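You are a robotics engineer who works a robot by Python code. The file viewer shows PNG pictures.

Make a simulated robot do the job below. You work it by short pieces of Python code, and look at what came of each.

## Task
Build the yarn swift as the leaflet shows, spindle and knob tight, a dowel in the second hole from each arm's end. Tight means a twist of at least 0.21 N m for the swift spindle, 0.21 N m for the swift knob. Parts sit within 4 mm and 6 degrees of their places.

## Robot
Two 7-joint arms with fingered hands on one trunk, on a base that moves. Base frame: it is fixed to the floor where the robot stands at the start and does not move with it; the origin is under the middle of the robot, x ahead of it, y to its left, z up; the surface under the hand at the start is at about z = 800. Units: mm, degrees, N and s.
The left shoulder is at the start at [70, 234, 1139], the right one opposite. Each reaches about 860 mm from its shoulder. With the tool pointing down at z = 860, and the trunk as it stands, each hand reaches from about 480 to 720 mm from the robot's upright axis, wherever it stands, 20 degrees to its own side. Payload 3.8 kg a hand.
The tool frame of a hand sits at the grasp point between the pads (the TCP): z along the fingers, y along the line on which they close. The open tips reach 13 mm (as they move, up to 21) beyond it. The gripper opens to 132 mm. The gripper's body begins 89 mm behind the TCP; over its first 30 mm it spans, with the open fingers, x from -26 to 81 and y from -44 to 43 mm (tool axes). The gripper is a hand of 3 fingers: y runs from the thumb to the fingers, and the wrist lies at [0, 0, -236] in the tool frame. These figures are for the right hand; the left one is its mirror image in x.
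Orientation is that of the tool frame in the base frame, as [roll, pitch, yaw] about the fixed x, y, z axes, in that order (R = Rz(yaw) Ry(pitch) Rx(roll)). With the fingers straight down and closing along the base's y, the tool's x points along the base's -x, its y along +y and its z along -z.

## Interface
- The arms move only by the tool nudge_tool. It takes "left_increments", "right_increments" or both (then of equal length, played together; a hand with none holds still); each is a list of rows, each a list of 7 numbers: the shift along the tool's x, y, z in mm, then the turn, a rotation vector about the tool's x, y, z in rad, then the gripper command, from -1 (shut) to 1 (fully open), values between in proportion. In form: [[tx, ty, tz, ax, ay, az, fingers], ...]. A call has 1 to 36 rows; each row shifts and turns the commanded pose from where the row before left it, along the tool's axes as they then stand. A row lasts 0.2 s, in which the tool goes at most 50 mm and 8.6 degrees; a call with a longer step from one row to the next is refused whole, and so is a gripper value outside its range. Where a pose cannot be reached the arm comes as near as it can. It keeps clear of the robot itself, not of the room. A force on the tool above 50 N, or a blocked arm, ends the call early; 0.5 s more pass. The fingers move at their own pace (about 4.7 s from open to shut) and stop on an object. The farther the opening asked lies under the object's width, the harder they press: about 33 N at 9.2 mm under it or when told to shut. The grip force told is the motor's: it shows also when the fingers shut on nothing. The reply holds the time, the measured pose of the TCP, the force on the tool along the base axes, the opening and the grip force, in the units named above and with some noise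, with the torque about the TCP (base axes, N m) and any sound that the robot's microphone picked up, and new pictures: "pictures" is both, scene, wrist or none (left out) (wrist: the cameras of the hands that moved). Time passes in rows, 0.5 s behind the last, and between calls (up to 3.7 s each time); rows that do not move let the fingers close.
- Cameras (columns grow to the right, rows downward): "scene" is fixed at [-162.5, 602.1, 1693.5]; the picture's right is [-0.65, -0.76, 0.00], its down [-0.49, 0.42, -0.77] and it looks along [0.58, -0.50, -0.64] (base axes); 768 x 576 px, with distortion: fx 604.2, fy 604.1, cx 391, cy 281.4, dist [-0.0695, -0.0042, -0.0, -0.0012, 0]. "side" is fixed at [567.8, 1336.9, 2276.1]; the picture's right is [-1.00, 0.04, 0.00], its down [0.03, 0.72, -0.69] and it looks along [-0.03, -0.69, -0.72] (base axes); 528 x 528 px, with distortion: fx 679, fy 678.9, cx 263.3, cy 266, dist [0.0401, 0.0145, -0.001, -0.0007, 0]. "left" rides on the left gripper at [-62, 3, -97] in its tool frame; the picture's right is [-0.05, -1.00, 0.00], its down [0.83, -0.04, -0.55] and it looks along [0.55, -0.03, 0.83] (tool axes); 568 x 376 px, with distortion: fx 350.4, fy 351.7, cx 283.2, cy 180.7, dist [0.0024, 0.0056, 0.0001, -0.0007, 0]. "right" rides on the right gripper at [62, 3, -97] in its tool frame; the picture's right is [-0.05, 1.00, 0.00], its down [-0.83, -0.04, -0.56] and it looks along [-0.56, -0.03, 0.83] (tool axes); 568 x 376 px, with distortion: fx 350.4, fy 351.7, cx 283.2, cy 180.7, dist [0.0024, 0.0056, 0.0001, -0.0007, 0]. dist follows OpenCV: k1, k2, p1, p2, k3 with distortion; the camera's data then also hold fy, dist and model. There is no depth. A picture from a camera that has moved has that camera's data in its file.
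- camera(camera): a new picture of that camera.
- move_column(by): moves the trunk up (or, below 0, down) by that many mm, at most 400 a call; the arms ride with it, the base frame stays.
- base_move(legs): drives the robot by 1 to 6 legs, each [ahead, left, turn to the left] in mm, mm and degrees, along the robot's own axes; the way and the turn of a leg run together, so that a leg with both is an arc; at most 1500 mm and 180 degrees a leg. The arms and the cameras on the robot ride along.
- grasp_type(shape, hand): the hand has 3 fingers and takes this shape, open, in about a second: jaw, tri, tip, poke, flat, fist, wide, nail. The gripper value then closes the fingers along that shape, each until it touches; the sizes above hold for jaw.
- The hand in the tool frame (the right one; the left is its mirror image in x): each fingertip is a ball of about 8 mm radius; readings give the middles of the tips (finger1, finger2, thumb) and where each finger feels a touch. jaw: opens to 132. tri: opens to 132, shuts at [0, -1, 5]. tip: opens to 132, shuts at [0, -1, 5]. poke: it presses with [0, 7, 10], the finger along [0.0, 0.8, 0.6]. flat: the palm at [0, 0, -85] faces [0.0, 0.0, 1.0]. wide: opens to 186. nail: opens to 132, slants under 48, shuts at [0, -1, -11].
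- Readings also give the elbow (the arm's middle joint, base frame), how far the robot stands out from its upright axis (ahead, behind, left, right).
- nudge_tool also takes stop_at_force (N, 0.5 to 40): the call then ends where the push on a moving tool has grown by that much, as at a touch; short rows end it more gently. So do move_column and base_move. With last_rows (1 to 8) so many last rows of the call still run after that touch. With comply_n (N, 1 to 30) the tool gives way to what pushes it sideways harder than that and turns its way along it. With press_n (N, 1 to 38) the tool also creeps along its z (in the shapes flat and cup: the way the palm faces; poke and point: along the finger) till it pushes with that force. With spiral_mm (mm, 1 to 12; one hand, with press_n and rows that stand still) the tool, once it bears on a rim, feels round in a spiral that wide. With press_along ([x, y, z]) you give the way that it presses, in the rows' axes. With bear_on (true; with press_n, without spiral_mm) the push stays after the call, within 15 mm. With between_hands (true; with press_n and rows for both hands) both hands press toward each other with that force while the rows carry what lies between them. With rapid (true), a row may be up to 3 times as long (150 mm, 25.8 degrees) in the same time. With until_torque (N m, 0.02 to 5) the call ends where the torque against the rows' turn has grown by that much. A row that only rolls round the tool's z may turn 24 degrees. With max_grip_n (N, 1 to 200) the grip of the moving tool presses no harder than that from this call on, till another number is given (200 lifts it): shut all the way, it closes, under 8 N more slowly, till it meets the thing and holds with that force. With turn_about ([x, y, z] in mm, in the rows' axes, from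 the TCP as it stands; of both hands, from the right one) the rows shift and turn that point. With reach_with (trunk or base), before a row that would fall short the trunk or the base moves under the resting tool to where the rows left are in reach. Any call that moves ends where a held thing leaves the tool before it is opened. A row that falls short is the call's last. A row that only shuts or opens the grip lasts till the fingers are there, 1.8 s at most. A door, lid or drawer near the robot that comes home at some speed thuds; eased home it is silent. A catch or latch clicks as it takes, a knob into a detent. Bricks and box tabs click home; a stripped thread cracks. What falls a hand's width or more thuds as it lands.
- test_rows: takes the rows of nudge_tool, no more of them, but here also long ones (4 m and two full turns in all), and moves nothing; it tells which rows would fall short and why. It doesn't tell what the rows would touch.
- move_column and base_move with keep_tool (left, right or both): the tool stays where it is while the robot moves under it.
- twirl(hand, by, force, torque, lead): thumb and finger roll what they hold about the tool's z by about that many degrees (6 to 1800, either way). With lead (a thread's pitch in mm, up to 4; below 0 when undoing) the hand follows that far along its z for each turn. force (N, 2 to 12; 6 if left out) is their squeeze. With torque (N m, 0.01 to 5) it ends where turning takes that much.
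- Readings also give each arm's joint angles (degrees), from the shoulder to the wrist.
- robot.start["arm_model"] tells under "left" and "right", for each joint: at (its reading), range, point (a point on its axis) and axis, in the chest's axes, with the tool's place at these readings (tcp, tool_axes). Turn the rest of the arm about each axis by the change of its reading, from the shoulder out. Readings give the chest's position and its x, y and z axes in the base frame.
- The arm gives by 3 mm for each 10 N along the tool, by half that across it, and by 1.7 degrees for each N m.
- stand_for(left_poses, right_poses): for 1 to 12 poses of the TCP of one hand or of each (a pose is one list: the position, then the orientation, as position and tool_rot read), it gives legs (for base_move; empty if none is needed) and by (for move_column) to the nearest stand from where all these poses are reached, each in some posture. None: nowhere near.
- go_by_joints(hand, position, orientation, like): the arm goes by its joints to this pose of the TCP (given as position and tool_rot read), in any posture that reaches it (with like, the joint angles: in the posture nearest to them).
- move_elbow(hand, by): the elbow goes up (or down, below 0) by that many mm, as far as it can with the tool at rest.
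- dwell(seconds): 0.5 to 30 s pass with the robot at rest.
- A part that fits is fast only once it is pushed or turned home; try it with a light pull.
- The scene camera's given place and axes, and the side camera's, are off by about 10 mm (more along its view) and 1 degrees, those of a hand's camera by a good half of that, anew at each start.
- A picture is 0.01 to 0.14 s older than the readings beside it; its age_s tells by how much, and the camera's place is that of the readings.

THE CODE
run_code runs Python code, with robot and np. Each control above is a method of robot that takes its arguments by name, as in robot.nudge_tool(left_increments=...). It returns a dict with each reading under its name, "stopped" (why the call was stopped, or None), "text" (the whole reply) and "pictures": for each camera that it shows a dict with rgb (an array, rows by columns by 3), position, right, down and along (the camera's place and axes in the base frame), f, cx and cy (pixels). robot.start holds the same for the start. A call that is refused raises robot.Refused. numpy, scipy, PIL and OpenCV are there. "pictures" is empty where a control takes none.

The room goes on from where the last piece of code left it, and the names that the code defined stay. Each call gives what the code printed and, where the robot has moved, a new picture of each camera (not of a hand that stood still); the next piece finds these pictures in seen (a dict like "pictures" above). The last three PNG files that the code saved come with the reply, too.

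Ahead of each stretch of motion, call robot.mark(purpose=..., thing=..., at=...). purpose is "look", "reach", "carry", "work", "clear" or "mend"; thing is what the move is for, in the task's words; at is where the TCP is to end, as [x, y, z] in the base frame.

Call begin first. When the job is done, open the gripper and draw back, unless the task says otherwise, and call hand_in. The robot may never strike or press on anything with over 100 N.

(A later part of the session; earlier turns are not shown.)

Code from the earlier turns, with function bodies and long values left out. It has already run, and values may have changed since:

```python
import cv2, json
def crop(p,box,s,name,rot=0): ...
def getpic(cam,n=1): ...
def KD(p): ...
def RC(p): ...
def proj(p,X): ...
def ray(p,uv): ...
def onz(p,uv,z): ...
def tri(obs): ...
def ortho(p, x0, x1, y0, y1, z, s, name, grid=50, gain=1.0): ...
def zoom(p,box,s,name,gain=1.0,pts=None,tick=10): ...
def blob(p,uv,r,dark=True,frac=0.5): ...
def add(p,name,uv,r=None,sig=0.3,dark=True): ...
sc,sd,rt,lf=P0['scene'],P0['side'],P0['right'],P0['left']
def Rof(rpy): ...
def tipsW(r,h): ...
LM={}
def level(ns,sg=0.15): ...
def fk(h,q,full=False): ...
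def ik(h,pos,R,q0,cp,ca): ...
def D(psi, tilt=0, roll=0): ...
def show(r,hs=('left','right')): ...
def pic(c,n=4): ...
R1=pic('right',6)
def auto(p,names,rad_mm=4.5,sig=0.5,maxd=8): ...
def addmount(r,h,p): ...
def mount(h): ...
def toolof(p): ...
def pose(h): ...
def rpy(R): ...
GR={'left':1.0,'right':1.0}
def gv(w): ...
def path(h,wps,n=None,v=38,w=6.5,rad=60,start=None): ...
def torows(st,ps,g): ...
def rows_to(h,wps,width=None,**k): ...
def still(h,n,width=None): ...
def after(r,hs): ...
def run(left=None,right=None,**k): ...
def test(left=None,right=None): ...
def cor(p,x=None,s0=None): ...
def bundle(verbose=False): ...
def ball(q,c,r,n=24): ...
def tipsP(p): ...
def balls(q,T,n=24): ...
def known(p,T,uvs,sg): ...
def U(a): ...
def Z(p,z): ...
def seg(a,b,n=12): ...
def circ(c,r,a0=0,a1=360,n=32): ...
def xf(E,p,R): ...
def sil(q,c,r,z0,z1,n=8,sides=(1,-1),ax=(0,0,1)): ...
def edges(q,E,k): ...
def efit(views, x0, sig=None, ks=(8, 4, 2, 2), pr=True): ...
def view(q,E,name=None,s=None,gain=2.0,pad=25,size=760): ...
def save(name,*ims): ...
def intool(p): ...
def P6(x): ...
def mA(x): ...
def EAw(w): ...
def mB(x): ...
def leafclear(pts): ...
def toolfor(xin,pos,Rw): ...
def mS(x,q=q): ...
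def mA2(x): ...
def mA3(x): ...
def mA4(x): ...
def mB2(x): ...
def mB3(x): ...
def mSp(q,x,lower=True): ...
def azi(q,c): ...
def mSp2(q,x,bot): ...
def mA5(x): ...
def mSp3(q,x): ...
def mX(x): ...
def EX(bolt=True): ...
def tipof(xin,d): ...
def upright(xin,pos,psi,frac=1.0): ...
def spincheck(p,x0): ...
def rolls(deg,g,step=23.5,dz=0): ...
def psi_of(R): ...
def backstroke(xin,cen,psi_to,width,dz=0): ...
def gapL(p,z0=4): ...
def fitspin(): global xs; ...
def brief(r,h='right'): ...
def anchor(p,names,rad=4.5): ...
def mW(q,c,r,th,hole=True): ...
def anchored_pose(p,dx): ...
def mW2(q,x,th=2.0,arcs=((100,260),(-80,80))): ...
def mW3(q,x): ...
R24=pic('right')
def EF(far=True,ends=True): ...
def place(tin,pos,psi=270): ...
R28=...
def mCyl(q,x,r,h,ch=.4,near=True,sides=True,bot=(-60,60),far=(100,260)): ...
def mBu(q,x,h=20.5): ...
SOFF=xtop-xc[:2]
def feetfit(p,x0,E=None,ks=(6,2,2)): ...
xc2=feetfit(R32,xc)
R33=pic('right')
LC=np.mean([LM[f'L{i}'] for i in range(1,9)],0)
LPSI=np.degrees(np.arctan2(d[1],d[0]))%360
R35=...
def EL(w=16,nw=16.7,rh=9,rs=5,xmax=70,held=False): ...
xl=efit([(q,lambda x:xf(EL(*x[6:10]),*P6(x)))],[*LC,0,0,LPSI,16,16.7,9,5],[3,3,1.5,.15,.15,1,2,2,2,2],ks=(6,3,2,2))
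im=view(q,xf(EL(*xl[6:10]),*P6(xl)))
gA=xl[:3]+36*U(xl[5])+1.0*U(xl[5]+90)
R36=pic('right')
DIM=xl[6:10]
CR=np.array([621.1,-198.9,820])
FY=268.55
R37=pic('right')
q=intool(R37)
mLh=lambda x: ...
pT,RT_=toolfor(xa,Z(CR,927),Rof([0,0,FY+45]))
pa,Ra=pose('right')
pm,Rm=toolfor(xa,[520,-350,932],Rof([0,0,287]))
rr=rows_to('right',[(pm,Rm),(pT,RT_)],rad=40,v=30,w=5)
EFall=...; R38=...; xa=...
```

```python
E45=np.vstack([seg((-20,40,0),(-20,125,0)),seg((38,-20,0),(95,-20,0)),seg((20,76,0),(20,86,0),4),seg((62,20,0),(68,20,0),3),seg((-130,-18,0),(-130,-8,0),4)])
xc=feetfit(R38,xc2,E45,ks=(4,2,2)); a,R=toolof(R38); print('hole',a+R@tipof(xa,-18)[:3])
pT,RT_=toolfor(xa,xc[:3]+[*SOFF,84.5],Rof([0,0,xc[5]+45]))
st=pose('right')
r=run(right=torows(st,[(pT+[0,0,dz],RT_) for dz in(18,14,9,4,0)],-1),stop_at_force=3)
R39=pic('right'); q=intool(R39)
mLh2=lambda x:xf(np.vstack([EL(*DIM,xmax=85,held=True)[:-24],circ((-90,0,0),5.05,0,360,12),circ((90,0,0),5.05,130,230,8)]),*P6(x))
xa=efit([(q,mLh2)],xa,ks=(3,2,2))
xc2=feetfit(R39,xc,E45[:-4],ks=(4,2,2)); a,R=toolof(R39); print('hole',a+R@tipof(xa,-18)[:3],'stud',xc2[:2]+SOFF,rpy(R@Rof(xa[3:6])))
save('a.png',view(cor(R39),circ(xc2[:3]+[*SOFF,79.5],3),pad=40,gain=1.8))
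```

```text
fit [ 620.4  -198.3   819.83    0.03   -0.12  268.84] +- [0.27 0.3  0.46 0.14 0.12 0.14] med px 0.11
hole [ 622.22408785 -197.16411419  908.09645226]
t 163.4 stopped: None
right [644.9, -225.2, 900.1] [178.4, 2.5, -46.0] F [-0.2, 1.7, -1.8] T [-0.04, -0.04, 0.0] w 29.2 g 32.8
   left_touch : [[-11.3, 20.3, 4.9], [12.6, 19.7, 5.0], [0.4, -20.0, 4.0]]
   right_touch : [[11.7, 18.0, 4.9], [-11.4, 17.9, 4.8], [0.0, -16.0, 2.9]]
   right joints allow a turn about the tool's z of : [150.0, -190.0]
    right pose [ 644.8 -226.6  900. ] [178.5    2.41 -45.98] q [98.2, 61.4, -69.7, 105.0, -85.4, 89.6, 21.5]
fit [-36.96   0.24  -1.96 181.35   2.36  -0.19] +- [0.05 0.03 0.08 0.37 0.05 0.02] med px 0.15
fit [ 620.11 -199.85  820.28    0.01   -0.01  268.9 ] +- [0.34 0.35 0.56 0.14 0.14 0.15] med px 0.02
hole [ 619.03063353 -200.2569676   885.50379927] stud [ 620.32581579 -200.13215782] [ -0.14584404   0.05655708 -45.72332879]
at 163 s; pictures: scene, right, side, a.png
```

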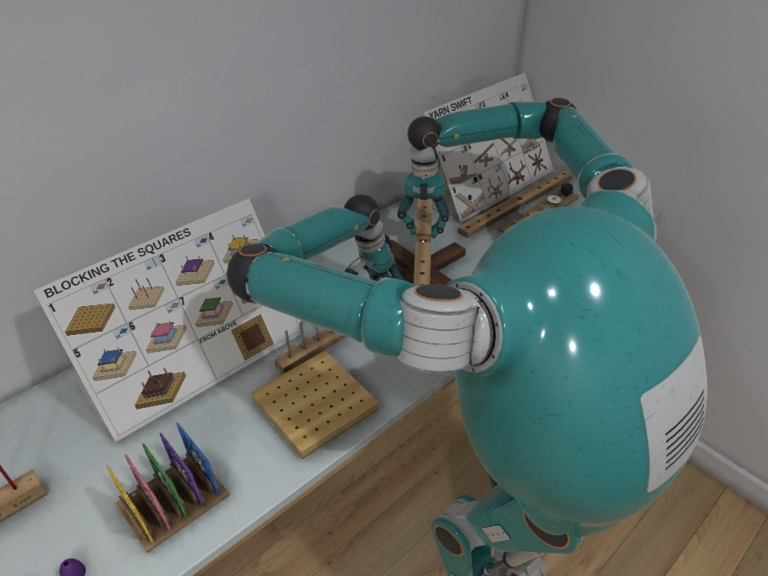

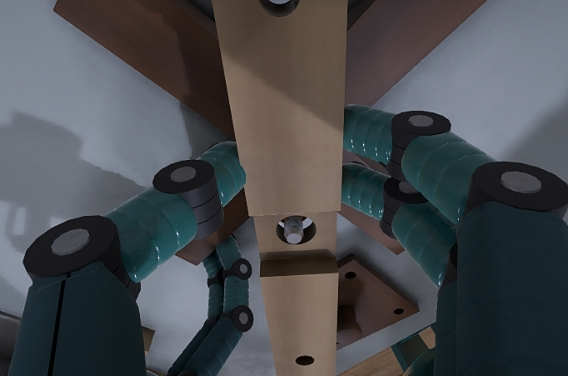

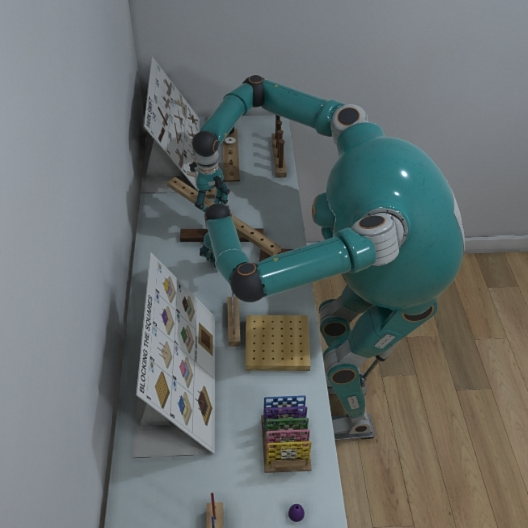

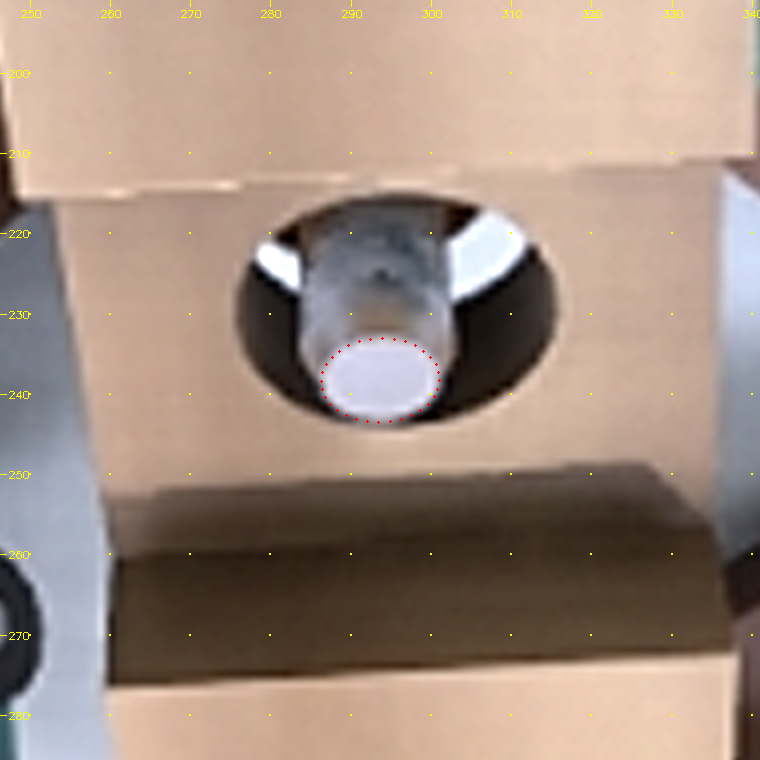

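```python
pT,RT_=toolfor(xa,xc2[:3]+[SOFF[0]-.15,SOFF[1],61.2],Rof([0,0,xc2[5]+45]))
st=pose('right')
r=run(right=torows(st,[(pT+[0,0,dz],RT_) for dz in(21.8,20.5,18.5,15,11,7,3.5,1,0)],-1),stop_at_force=3)
R40=pic('right'); q=intool(R40)
xa2_=efit([(q,mLh2)],xa,ks=(6,2,2))
xc3=feetfit(R40,xc2,E45[:-4],ks=(4,2,2)); a,R=toolof(R40); print('hole rel',a+R@tipof(xa2_,-18)[:3]-xc3[:3],rpy(R@Rof(xa2_[3:6])))
save('a.png',view(cor(R40),circ(xc3[:3]+[*SOFF,79.5],3),pad=50,gain=1.8))
```

```text
t 165.5 stopped: None
right [646.5, -226.8, 877.8] [179.0, 2.5, -46.5] F [-0.1, -0.1, -2.2] T [-0.01, -0.05, 0.03] w 29.2 g 33.0
   left_touch : [[-10.2, 19.9, 5.5], [12.0, 19.8, 5.6], [-0.1, -19.9, 3.6]]
   right_touch : [[12.2, 17.9, 5.2], [-11.9, 18.3, 4.9], [-0.1, -15.8, 3.0]]
   right joints allow a turn about the tool's z of : [150.0, -190.0]
    right pose [ 646.4 -226.2  878.4] [179.1    2.38 -46.56] q [96.0, 60.8, -71.4, 104.8, -87.8, 86.5, 21.7]
fit [-36.93   0.14  -2.07 181.28   2.15  -0.15] +- [0.05 0.03 0.07 0.32 0.05 0.02] med px 0.12
fit [ 619.61 -198.2   819.12    0.06    0.07  268.9 ] +- [0.29 0.35 0.44 0.14 0.14 0.16] med px 0.11
hole rel [ 1.43879023 -1.18561972 44.93802428] [  0.38755416   0.22640482 -46.37226331]
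at 166 s; pictures: scene, right, side, a.png
```

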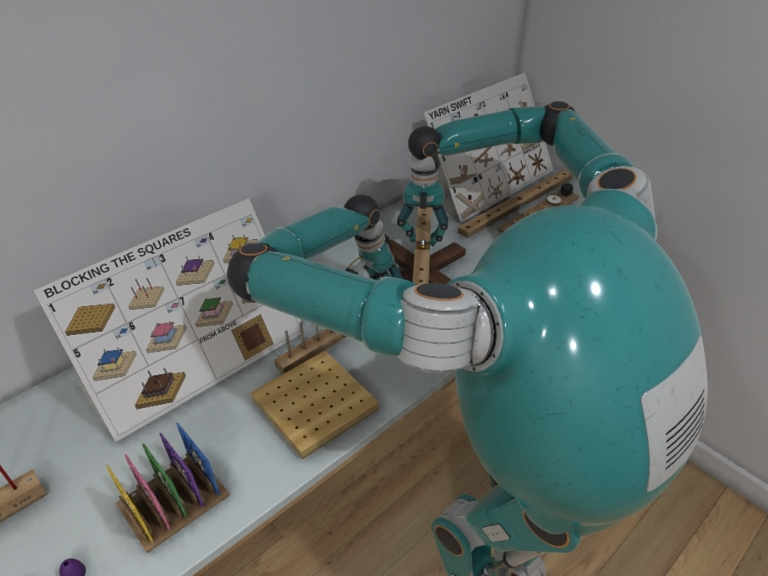

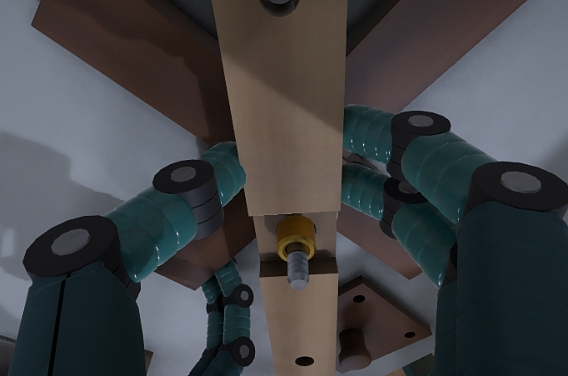

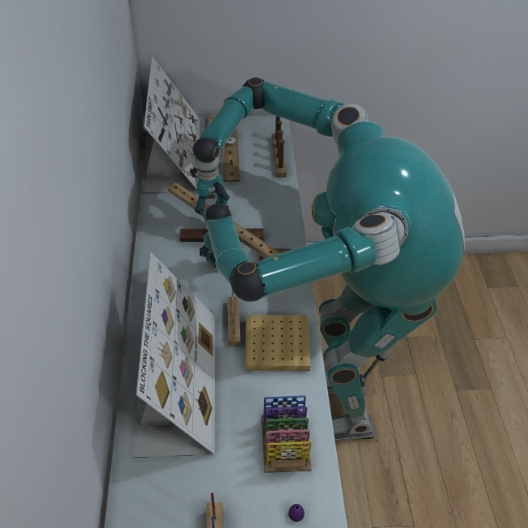

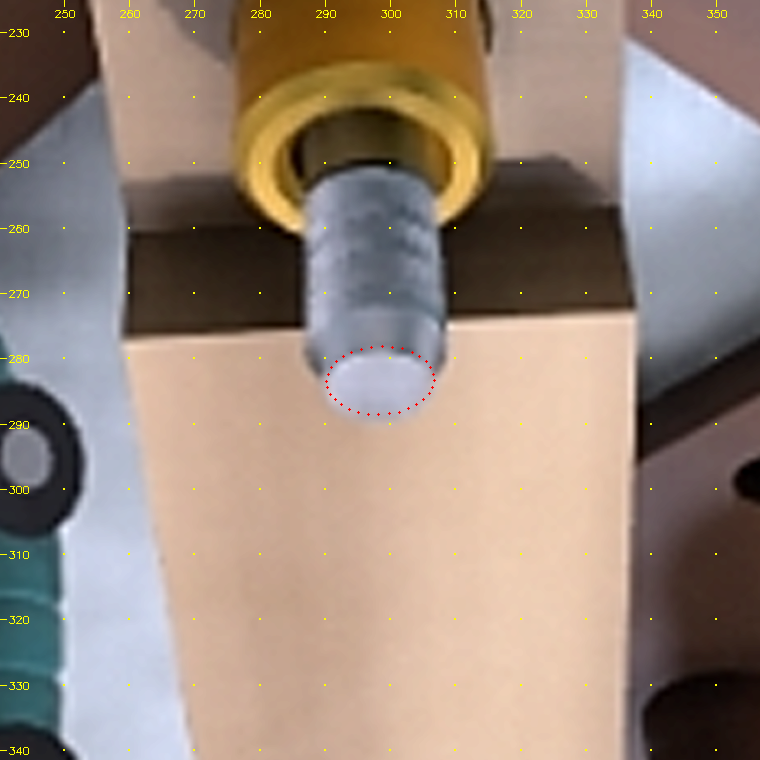

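```python
pa,Ra=pose('right')
robot.mark(purpose='clear',thing='lower swift arm',at=pa.tolist())
r=run(right=torows((pa,Ra),[(pa+[-.4,.3,-1.2],Ra)],-1)+still('right',1,0)+still('right',1,46))
R41=pic('right'); q=cor(R41)
xl=efit([(q,mLh2)],[*xc3[:2],881.3,0,0,313.7],ks=(8,3,2,2)); xc3=feetfit(R41,xc2,E45[:-4],ks=(4,2,2))
print('leaflet edge',onz(cor(R1),[(413,135),(260,146),(110,157)],800).round(1),onz(cor(rt),[(353,232),(105,243)],800).round(1))
a=zoom(R1,(330,120,470,300),4,None,gain=1.8); b=zoom(rt,(270,220,410,400),4,None,gain=1.8); save('a.png',a,b)
zoom(R28,(0,60,260,330),4,'b.png',gain=2.,tick=20)
```

```text
t 167.2 stopped: None
right [645.6, -224.6, 876.5] [179.0, 2.5, -46.6] F [-0.3, -0.6, -0.8] T [-0.01, 0.0, 0.0] w 46.6 g 0.1
   left_mean force : [0.61, 0.05, 0.62]
   left_touch : [[-10.5, 19.3, 4.8], [12.1, 19.7, 5.5], [0.0, -19.5, 3.1]]
   right_mean force : [-0.07, -0.06, 0.36]
   right joints allow a turn about the tool's z of : [150.0, -190.0]
    right pose [ 645.7 -226.2  877.3] [178.99   2.57 -46.47] q [95.9, 60.7, -71.5, 104.9, -87.9, 86.4, 21.8]
fit [ 620.48 -199.4   882.21   -0.32   -0.25  313.25] +- [0.04 0.04 0.07 0.35 0.05 0.02] med px 0.15
fit [ 619.55 -198.9   819.6     0.04    0.06  268.91] +- [0.27 0.32 0.37 0.14 0.13 0.17] med px 0.05
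leaflet edge [[ 701.8 -419.1  800. ]
 [ 706.1 -623.5  800. ]
 [ 711.1 -834.5  800. ]] [[ 702.4 -422.6  800. ]
 [ 703.8 -831.8  800. ]]
at 167 s; pictures: scene, right, side, a.png, b.png
```

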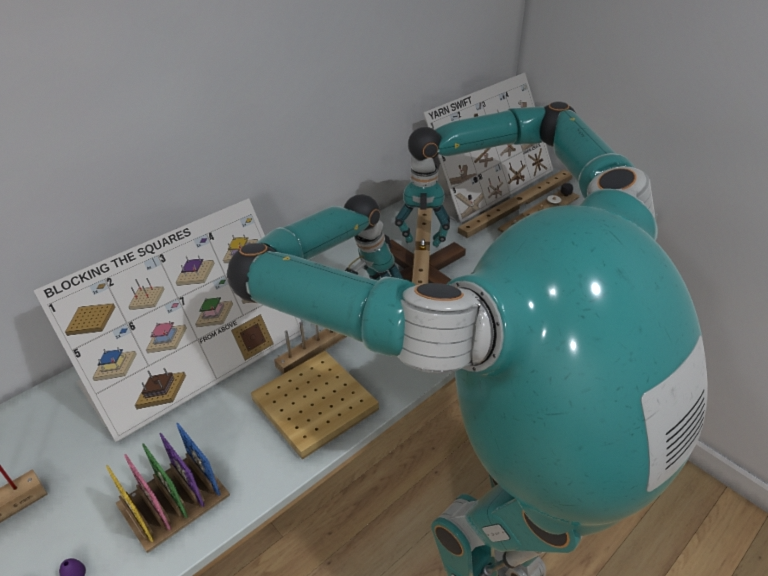

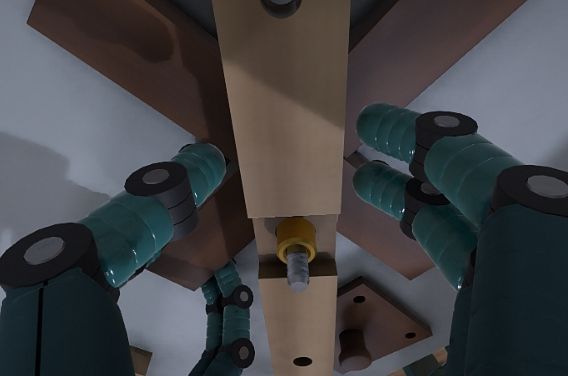

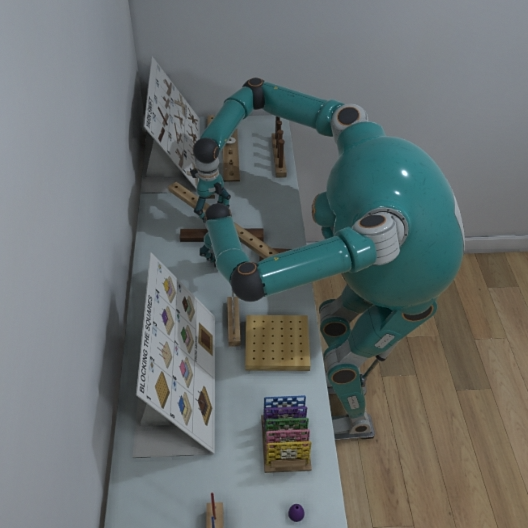

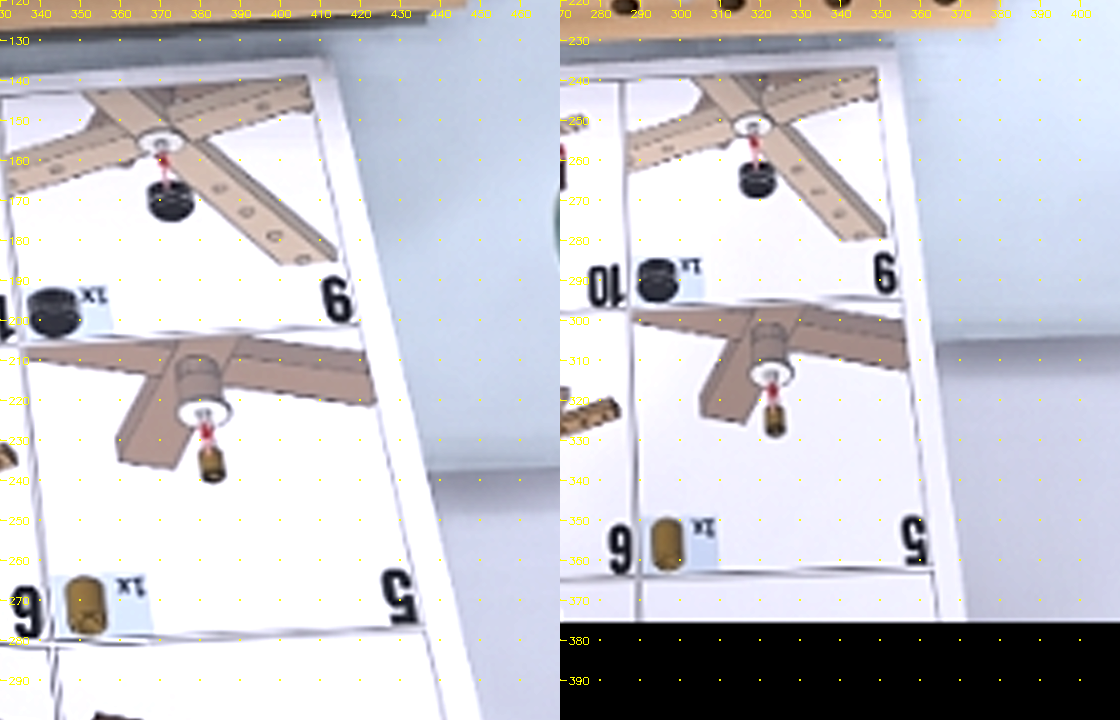

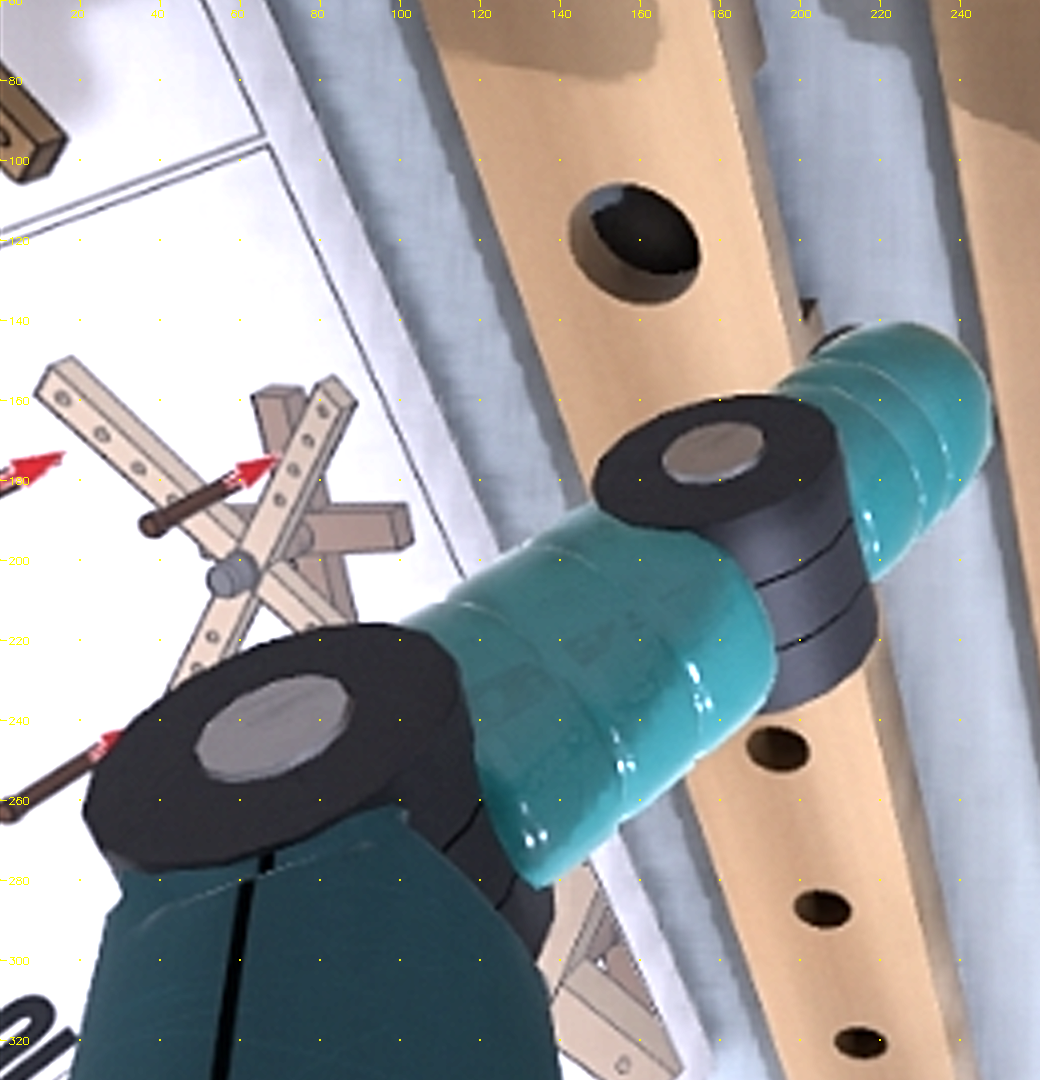

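```python
LP=np.array([tri([(cor(R1),a),(cor(rt),b)])[0] for a,b in[((407.2,138.7),(349,236.7)),((419,201.2),(355.3,294.6)),((435.5,277),(363,362.4)),((335,206),(287.3,297.7))]]); print(LP.round(1))
print('edge R28',onz(cor(R28),[(67,60),(124,197),(180,320)],802).round(1))
print('tray edge',onz(cor(R28),[(232.5,60),(245,140)],808).round(1))
q=intool(R41)
for n,uv,xx in(('thumb knuckle',(47,249),11),('thumb distal',(157,176),9),('finger knuckle',(533,184),23),('finger distal',(452,120),21),('thumb knuckle outer',(0,270),11),('thumb distal outer',(125,183),9),('finger distal outer',(484,122),21)):
    d=ray(q,uv)[0]; print(n,(q['position']+d*(xx-q['position'][0])/d[0]).round(1))
UC=np.mean([LM[f'U{i}'] for i in range(1,9)],0); d=LM['U8']-LM['U1']; UPSI=np.degrees(np.arctan2(d[1],d[0]))%360; print(UC,UPSI)
```

```text
[[ 699.4 -430.8  813.6]
 [ 745.  -430.7  886.8]
 [ 789.5 -429.9  962.9]
 [ 745.4 -530.6  888.3]]
edge R28 [[ 703.3 -645.6  802. ]
 [ 702.5 -558.   802. ]
 [ 696.8 -425.8  802. ]]
tray edge [[ 617.5 -641.5  808. ]
 [ 617.1 -597.2  808. ]]
thumb knuckle [ 11.  -53.6 -48.3]
thumb distal [  9.  -39.3 -17.2]
finger knuckle [ 23.   46.5 -48.9]
finger distal [ 21.   44.7 -15.5]
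thumb knuckle outer [ 11.  -60.3 -54. ]
thumb distal outer [  9.  -47.8 -20.2]
finger distal outer [ 21.   52.  -17.8]
[ 657.8510974  -616.72027075  818.26569409] 269.49576010259835
at 167 s; pictures: none, as the robot has not moved
```

```python
gU=UC+41*U(UPSI)
pa,Ra=pose('right')
rr=rows_to('right',[(Z(pa,925),None),(Z(gU+[-4,50,0],912),D(UPSI)),(Z(gU+[-1,0,0],850),None)],rad=25)
for i in range(5,len(rr)): rr[i][6]=gv(41)
GR['right']=gv(41)
if test(right=rr+[[0,0,35,0,0,0,0]]):
    robot.mark(purpose='reach',thing='upper swift arm',at=Z(gU,815.5).tolist())
    r=run(right=rr); print(r['right_fingertips'])
    R42=pic('right'); q=cor(R42)
    def EU(held=False):
        E=[seg((58 if held else 30,s*17,0),(88 if held else 80,s*17,0)) for s in(1,-1)]+[seg((0 if held else -20,s*17,0),(-70 if held else -130,s*17,0)) for s in(1,-1)]+[circ((0,0,0),8.35,0,360,24),circ((-90,0,0),5.05,0,360,12)]
        if held: E.append(circ((90,0,0),5.05,100,260,8))
        else: E.append(circ((-130,0,0),5.05,0,360,12))
        return np.vstack(E)
    xu=efit([(q,lambda x:xf(EU(),*P6(x)))],[*UC,0,0,UPSI],[3,3,1.5,.15,.15,1],ks=(6,3,2,2))
    save('a.png',view(q,xf(EU(),*P6(xu))))
```

```text
every row is in reach
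right fingertips at the last pose, as now bent (base frame): [[626.0, -669.0, 811.0], [626.0, -645.0, 811.0], [689.0, -657.0, 812.0]]
t 171.3 stopped: None
right [655.0, -656.1, 849.9] [-180.0, -0.1, -90.1] F [1.0, 0.0, -0.3] T [0.03, 0.0, -0.01] w 41.5 g 0.0
   left_touch : [[-10.5, 20.3, 4.8], [11.7, 20.0, 5.2], [-0.1, -19.8, 3.5]]
   right joints allow a turn about the tool's z of : [170.0, -160.0]
    right pose [ 657.2 -656.7  851.3] [-179.99   -0.03  -90.16] q [78.4, 91.0, -73.2, 67.5, -76.0, 75.4, -5.5]
[[11.6, 27.3, 5.1], [-12.6, 27.5, 5.2], [0.2, -30.6, 3.6]]
fit [ 659.1  -616.52  819.03    0.     -0.13  269.54] +- [0.03 0.17 0.19 0.15 0.06 0.02] med px 0.12
at 171 s; pictures: scene, right, side, a.png
```

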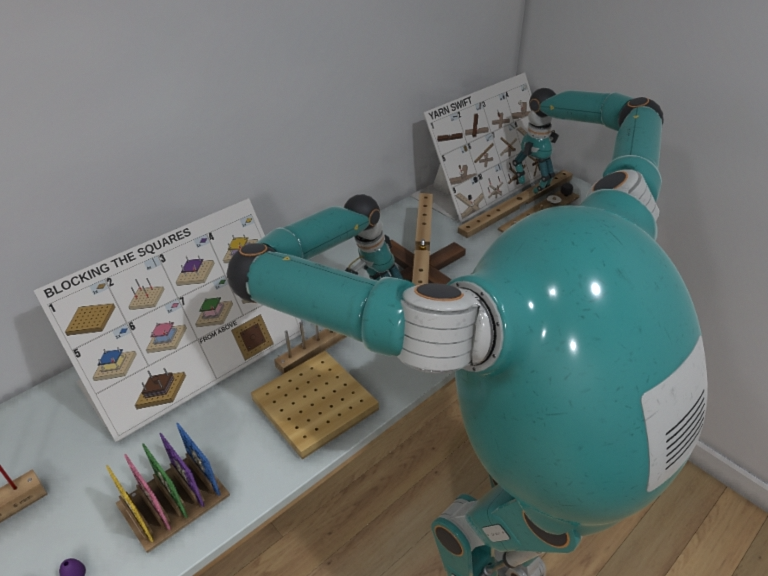

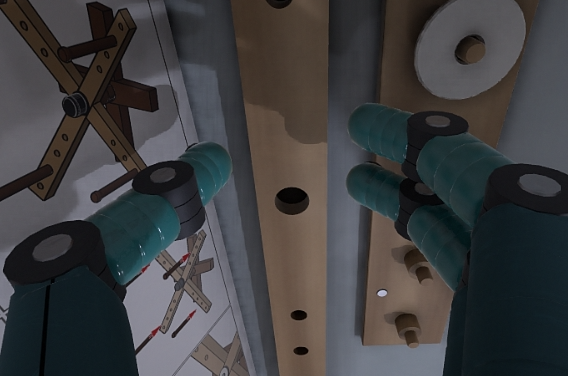

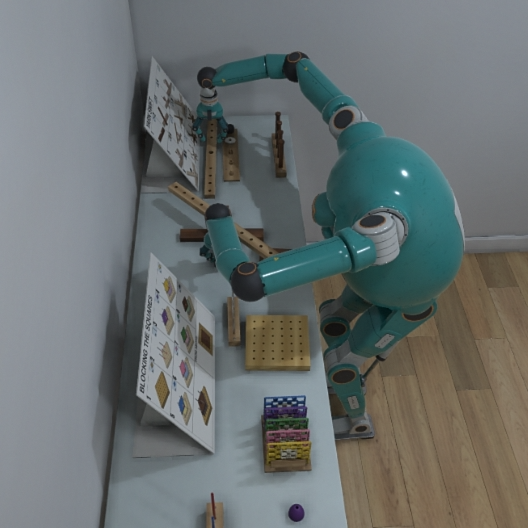

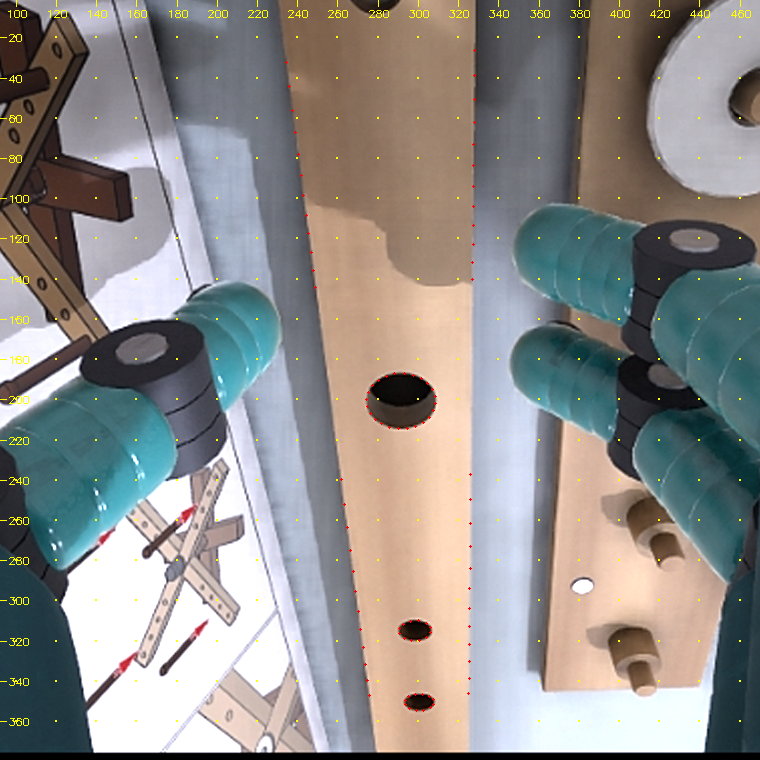

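```python
print('leaflet edge',onz(q,[(176,60),(193,130)],809).round(1),'tray',onz(q,[(382,60)],808).round(1))
gU=xu[:3]+41*U(xu[5])-1.2*U(xu[5]+90)
st=pose('right')
r=run(right=torows(st,[(Z(gU,xu[2]-2.5+dz),D(xu[5])) for dz in(30,22,14,7,2,0)],GR['right']),stop_at_force=3)
if not r['stopped']:
    r=run(right=still('right',2,0),max_grip_n=200)
    if 26<r['right_width']<33:
        pa,Ra=pose('right')
        robot.mark(purpose='carry',thing='upper swift arm',at=[591,-227,878])
        r=run(right=rows_to('right',[(Z(pa,890),None)],n=5))
R43=pic('right'); q=intool(R43)
mUh=lambda x:xf(EU(True),*P6(x))
xa=efit([(q,mUh)],[-41.5,.25,-1.2,181.2,2.3,-.2],ks=(8,4,2,2))
save('a.png',view(q,mUh(xa)))
```

```text
leaflet edge [[ 702.5 -683.7  809. ]
 [ 702.3 -652.3  809. ]] tray [[ 618.4 -677.9  808. ]]
t 173.1 stopped: None
right [658.6, -656.7, 816.4] [180.0, 0.0, -90.6] F [0.9, 0.9, 0.0] T [0.03, 0.02, -0.02] w 41.5 g 0.1
   left_touch : [[-10.4, 20.8, 5.3], [12.2, 20.4, 5.4], [-0.4, -20.6, 2.9]]
   right joints allow a turn about the tool's z of : [180.0, -160.0]
    right pose [ 657.1 -656.2  816.2] [-180.      0.    -90.55] q [75.2, 88.6, -73.8, 66.1, -76.0, 71.5, -5.3]
t 174.5 stopped: None
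right [658.7, -656.7, 816.5] [-180.0, 0.0, -90.7] F [0.0, -0.2, 0.8] T [0.0, 0.01, -0.02] w 29.9 g 32.9
   left_mean force : [0.1, 0.07, 0.44]
   left_touch : [[-11.2, 20.1, 4.5], [12.1, 20.5, 5.0], [-0.1, -20.2, 2.9]]
   right_mean force : [0.06, 0.19, 0.05]
   right_touch : [[12.1, 17.0, 4.8], [-11.3, 17.3, 5.7], [-0.7, -17.3, 2.9]]
   right joints allow a turn about the tool's z of : [180.0, -160.0]
    right pose [ 657.2 -656.3  816.2] [-180.      0.    -90.58] q [75.2, 88.6, -73.8, 66.0, -76.0, 71.5, -5.3]
t 175.9 stopped: None
right [656.7, -657.1, 889.9] [179.9, -0.2, -90.6] F [0.9, -0.6, -1.7] T [-0.08, -0.03, -0.03] w 29.9 g 33.1
   left_touch : [[-10.5, 19.6, 4.7], [11.2, 18.9, 4.6], [-0.8, -20.3, 3.2]]
   right_touch : [[11.8, 16.7, 5.2], [-12.0, 16.5, 5.1], [0.2, -16.8, 3.5]]
   right joints allow a turn about the tool's z of : [170.0, -160.0]
    right pose [ 657.9 -658.4  889.9] [-179.9    -0.22  -90.68] q [81.2, 92.7, -70.7, 67.9, -77.1, 80.8, -4.6]
fit [-41.21  -0.06  -1.87 182.13   1.82  -0.13] +- [0.06 0.03 0.08 0.61 0.05 0.02] med px 0.12
at 176 s; pictures: scene, right, side, a.png
```

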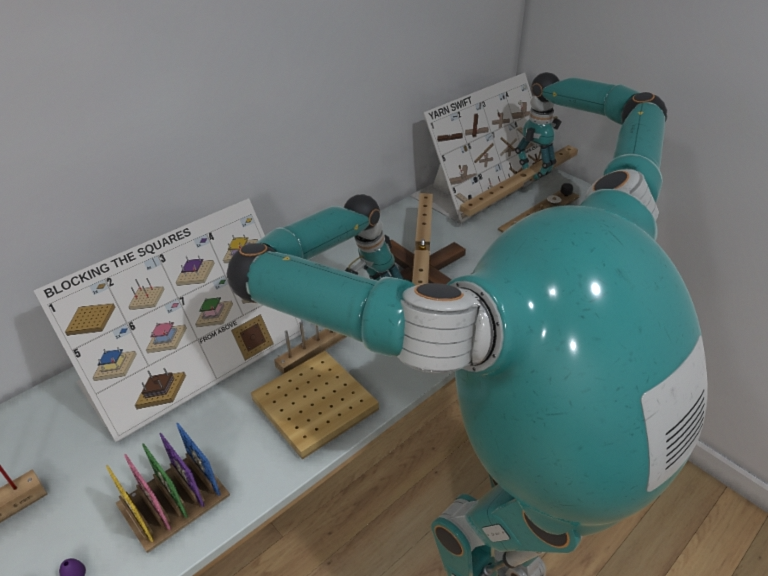

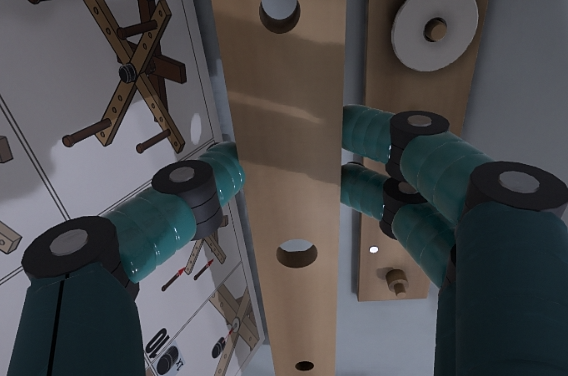

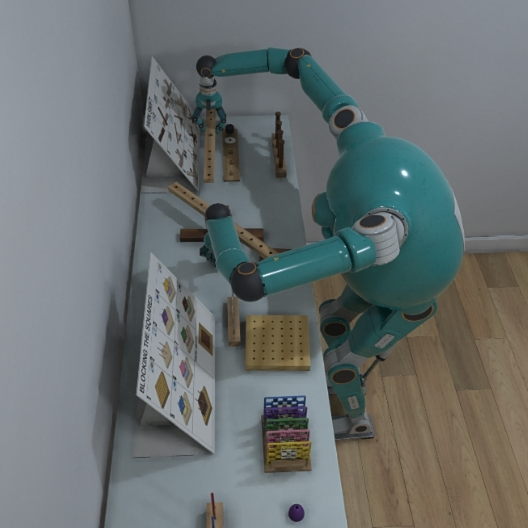

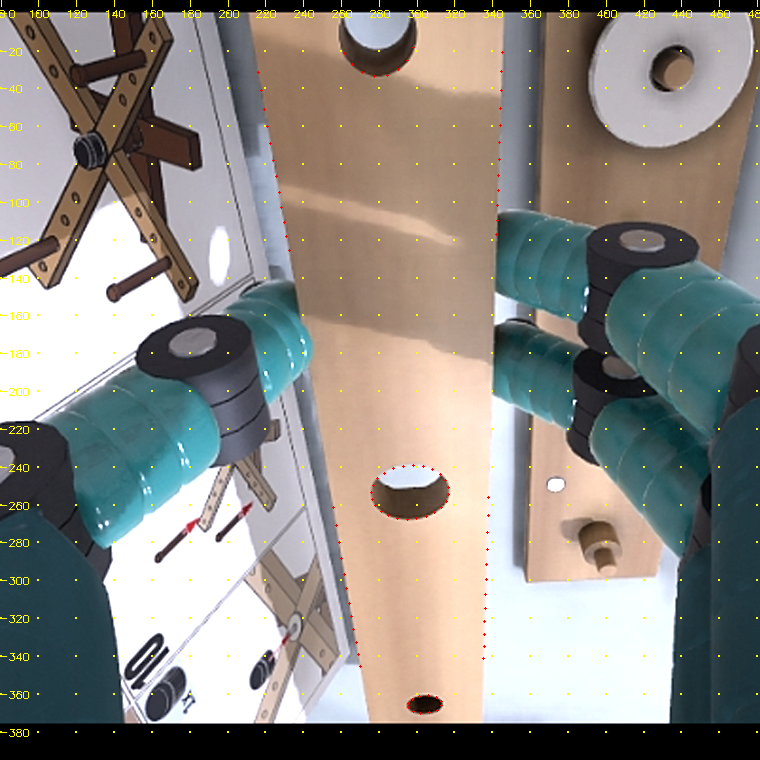

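```python
EUx=np.vstack([EU(True),circ((90,0,-18),5.05,115,245,10)])
mUh=lambda x:xf(np.vstack([EUx,circ((0,0,-9),8.35,135,225,10)]),*P6(x))
xa=efit([(q,mUh)],xa,ks=(3,2,2))
CR=np.array([620.7,-199.2,820])
pT,RT_=toolfor(xa,Z(CR,927),Rof([0,0,223.3]))
pm,Rm=toolfor(xa,[648,-560,935],Rof([0,0,262]))
rr=rows_to('right',[(pm,Rm),(pT,RT_)],rad=30,v=34,w=5)
if test(right=rr+[[0,0,46,0,0,0,-1]]):
    r=run(right=rr)
    R44=pic('right'); xa=efit([(intool(R44),mUh)],xa,ks=(3,2,2))
    ELow=np.vstack([seg((t*24,s*17,0),(t*220,s*17,0),25) for s in(1,-1) for t in(1,-1)]+[circ((t*d,0,0),5.05,0,360,10) for t in(1,-1) for d in(90,130,170,210)])
    zoom(R44,(0,0,568,376),2.8,'a.png',gain=2.0,tick=20,pts=proj(cor(R44),np.vstack([xf(EFall(),*P6(xc2)),xf(ELow,*P6(xl))])[:,:3]))
```

```text
fit [-41.26  -0.08  -1.83 181.84   1.81  -0.13] +- [0.04 0.03 0.06 0.25 0.05 0.02] med px 0.13
every row is in reach
right fingertips at the last pose, as now bent (base frame): [[566.0, -216.0, 875.0], [583.0, -200.0, 876.0], [605.0, -240.0, 876.0]]
t 179.8 stopped: None
right [592.0, -226.7, 925.2] [177.9, 1.8, -136.7] F [0.8, -0.1, -2.4] T [-0.06, 0.04, -0.01] w 29.8 g 33.2
   left_touch : [[-11.0, 20.9, 4.5], [11.7, 19.9, 5.1], [0.1, -19.2, 3.1]]
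   right_touch : [[12.1, 17.3, 4.4], [-12.0, 17.0, 4.9], [0.3, -16.9, 2.7]]
   right joints allow a turn about the tool's z of : [50.0, -290.0]
    right pose [ 590.8 -226.4  924.9] [ 178.01    1.63 -136.78] q [99.2, 68.7, -69.3, 120.2, -83.7, 86.0, 120.8]
fit [-41.23  -0.19  -1.82 181.7    1.76  -0.18] +- [0.04 0.03 0.06 0.26 0.05 0.02] med px 0.13
at 180 s; pictures: scene, right, side, a.png
```

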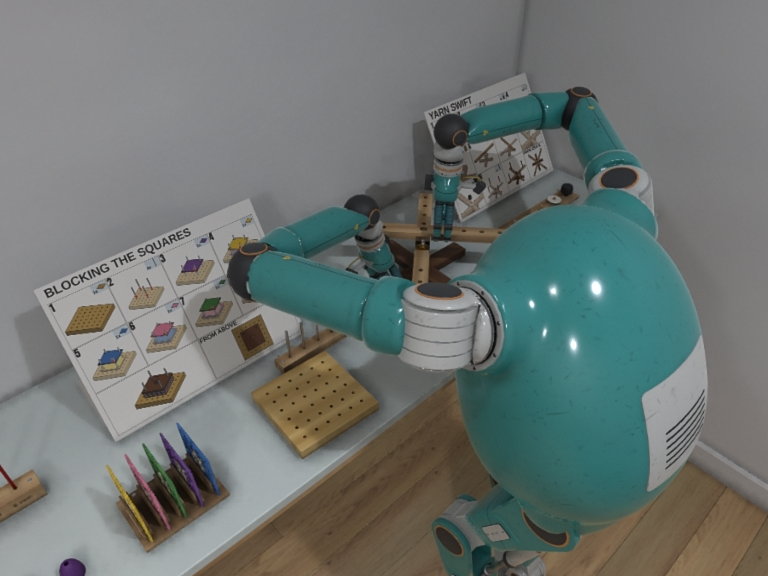

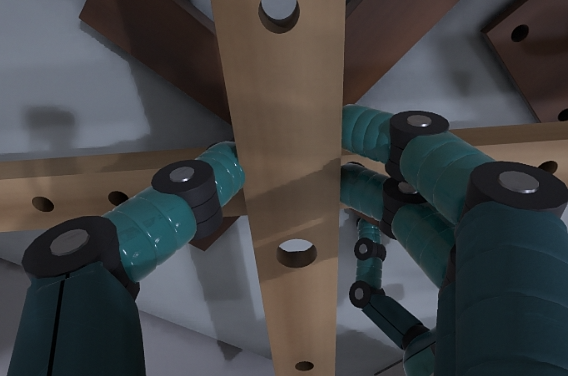

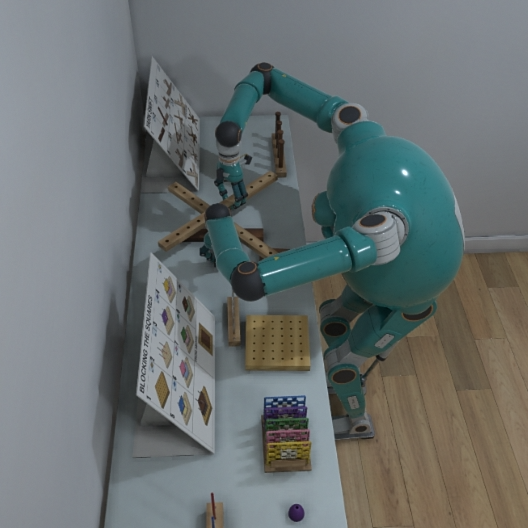

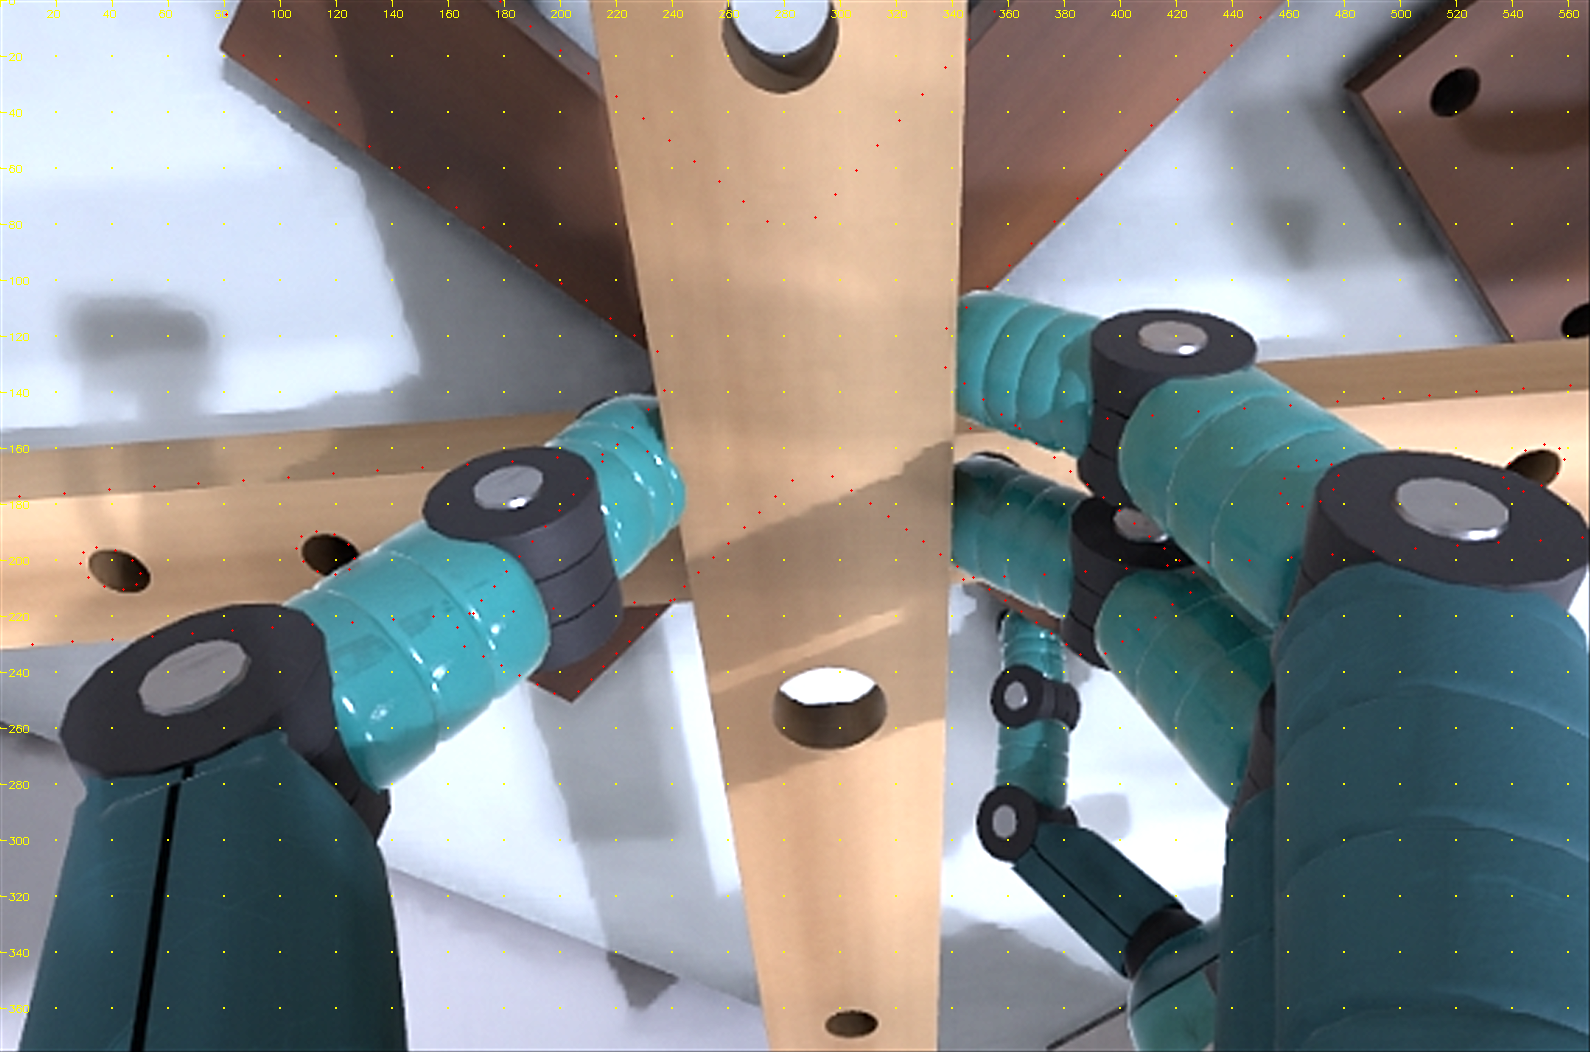

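```python
MASK=np.zeros((376,568),np.uint8)
for poly in ([(240,138),(205,140),(190,158),(150,170),(148,185),(100,212),(40,222),(20,255),(28,290),(5,376),(148,376),(145,280),(225,228),(248,190)],[(338,100),(400,108),(450,112),(452,132),(500,158),(568,172),(568,376),(432,376),(430,290),(378,235),(375,220),(335,202)],[(208,0),(348,0),(338,376),(272,376)]):
    cv2.fillPoly(MASK,[np.array(poly,np.int32)],1)
MASK=cv2.dilate(MASK,np.ones((7,7),np.uint8))
def vis(q,E,x,mask):
    uv=proj(q,xf(E,*P6(x))[:,:3]); ok=(uv[:,0]>4)&(uv[:,0]<563)&(uv[:,1]>4)&(uv[:,1]<371)
    i=np.clip(uv,0,[567,375]).astype(int); return E[ok&(mask[i[:,1],i[:,0]]==0)]
ELow=np.vstack([seg((t*22,s*17,0),(t*220,s*17,0),50) for s in(1,-1) for t in(1,-1)]+[seg((t*22,-17,-18),(t*220,-17,-18),30) for t in(1,-1)]+[circ((t*d,0,0),5.05,0,360,14) for t in(1,-1) for d in(90,130,170,210)])
def lowfit(p,x0):
    q=cor(p); E=vis(q,ELow,x0,MASK); x=efit([(q,lambda x:xf(E,*P6(x)))],[*x0[:3],0,0,x0[5]],[3,3,1.5,.3,.3,2],ks=(5,3,2,2)); return x,E
xl2,E=lowfit(R44,xl); q=cor(R44)
xc=feetfit(R44,xc2,vis(q,EFall(),xc2,MASK|cv2.fillPoly(np.zeros_like(MASK),[np.array([(0,150),(568,110),(568,200),(0,240)])],1)),ks=(4,2,2))
a,R=toolof(R44); print('hole',a+R@tipof(xa,-9)[:3],rpy(R@Rof(xa[3:6])))
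pT,RT_=toolfor(xa,xl2[:3]+[0,0,14],Rof([0,0,xl2[5]-90]))
st=pose('right')
r=run(right=torows(st,[(pT+[0,0,dz],RT_) for dz in(26,20,14,8,3,0)],-1),stop_at_force=3)
R45=pic('right'); mUh2=lambda x:xf(np.vstack([EUx[:48],EUx[72:]]),*P6(x))
xa=efit([(intool(R45),mUh2)],xa,[3,3,3,.3,3,3],ks=(3,2,2)); xl3,E=lowfit(R45,xl2)
a,R=toolof(R45); print('hole',a+R@tipof(xa,-9)[:3],rpy(R@Rof(xa[3:6])))
save('a.png',view(cor(R45),xf(E,*P6(xl3))),view(cor(R45),circ(xl3[:3]+[0,0,17.5],3),pad=35))
```

```text
fit [ 621.77 -198.39  881.35   -0.03    0.07  313.4 ] +- [0.16 0.14 0.09 0.16 0.11 0.07] med px 0.12
fit [ 621.48 -198.63  820.47   -0.1    -0.08  269.01] +- [0.25 0.14 0.33 0.14 0.14 0.1 ] med px 0.13
hole [ 620.96592413 -198.33981735  918.88684699] [  -0.28133121   -0.11339837 -136.53980495]
t 181.6 stopped: None
right [591.5, -227.9, 891.4] [177.9, 1.7, -136.7] F [-0.5, 0.8, -0.9] T [-0.04, 0.07, -0.02] w 29.8 g 33.4
   left_touch : [[-11.1, 20.0, 4.9], [12.2, 20.9, 5.2], [-0.2, -20.3, 3.3]]
   right_touch : [[12.8, 17.3, 5.0], [-11.6, 16.3, 5.2], [-0.3, -16.7, 4.0]]
   right joints allow a turn about the tool's z of : [50.0, -290.0]
    right pose [ 590.7 -226.3  892.1] [ 177.94    1.65 -136.69] q [95.8, 67.5, -71.1, 120.3, -88.0, 83.4, 121.0]
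fit [-41.2   -0.59  -2.   181.42   1.71  -0.08] +- [0.04 0.03 0.09 0.21 0.05 0.02] med px 0.11
fit [ 621.48 -198.81  880.61   -0.09    0.04  313.37] +- [0.38 0.28 0.3  0.21 0.17 0.14] med px 0.11
hole [ 621.02519513 -198.50529057  886.27804734] [  -0.63281467   -0.05099691 -136.54177089]
at 182 s; pictures: scene, right, side, a.png
```

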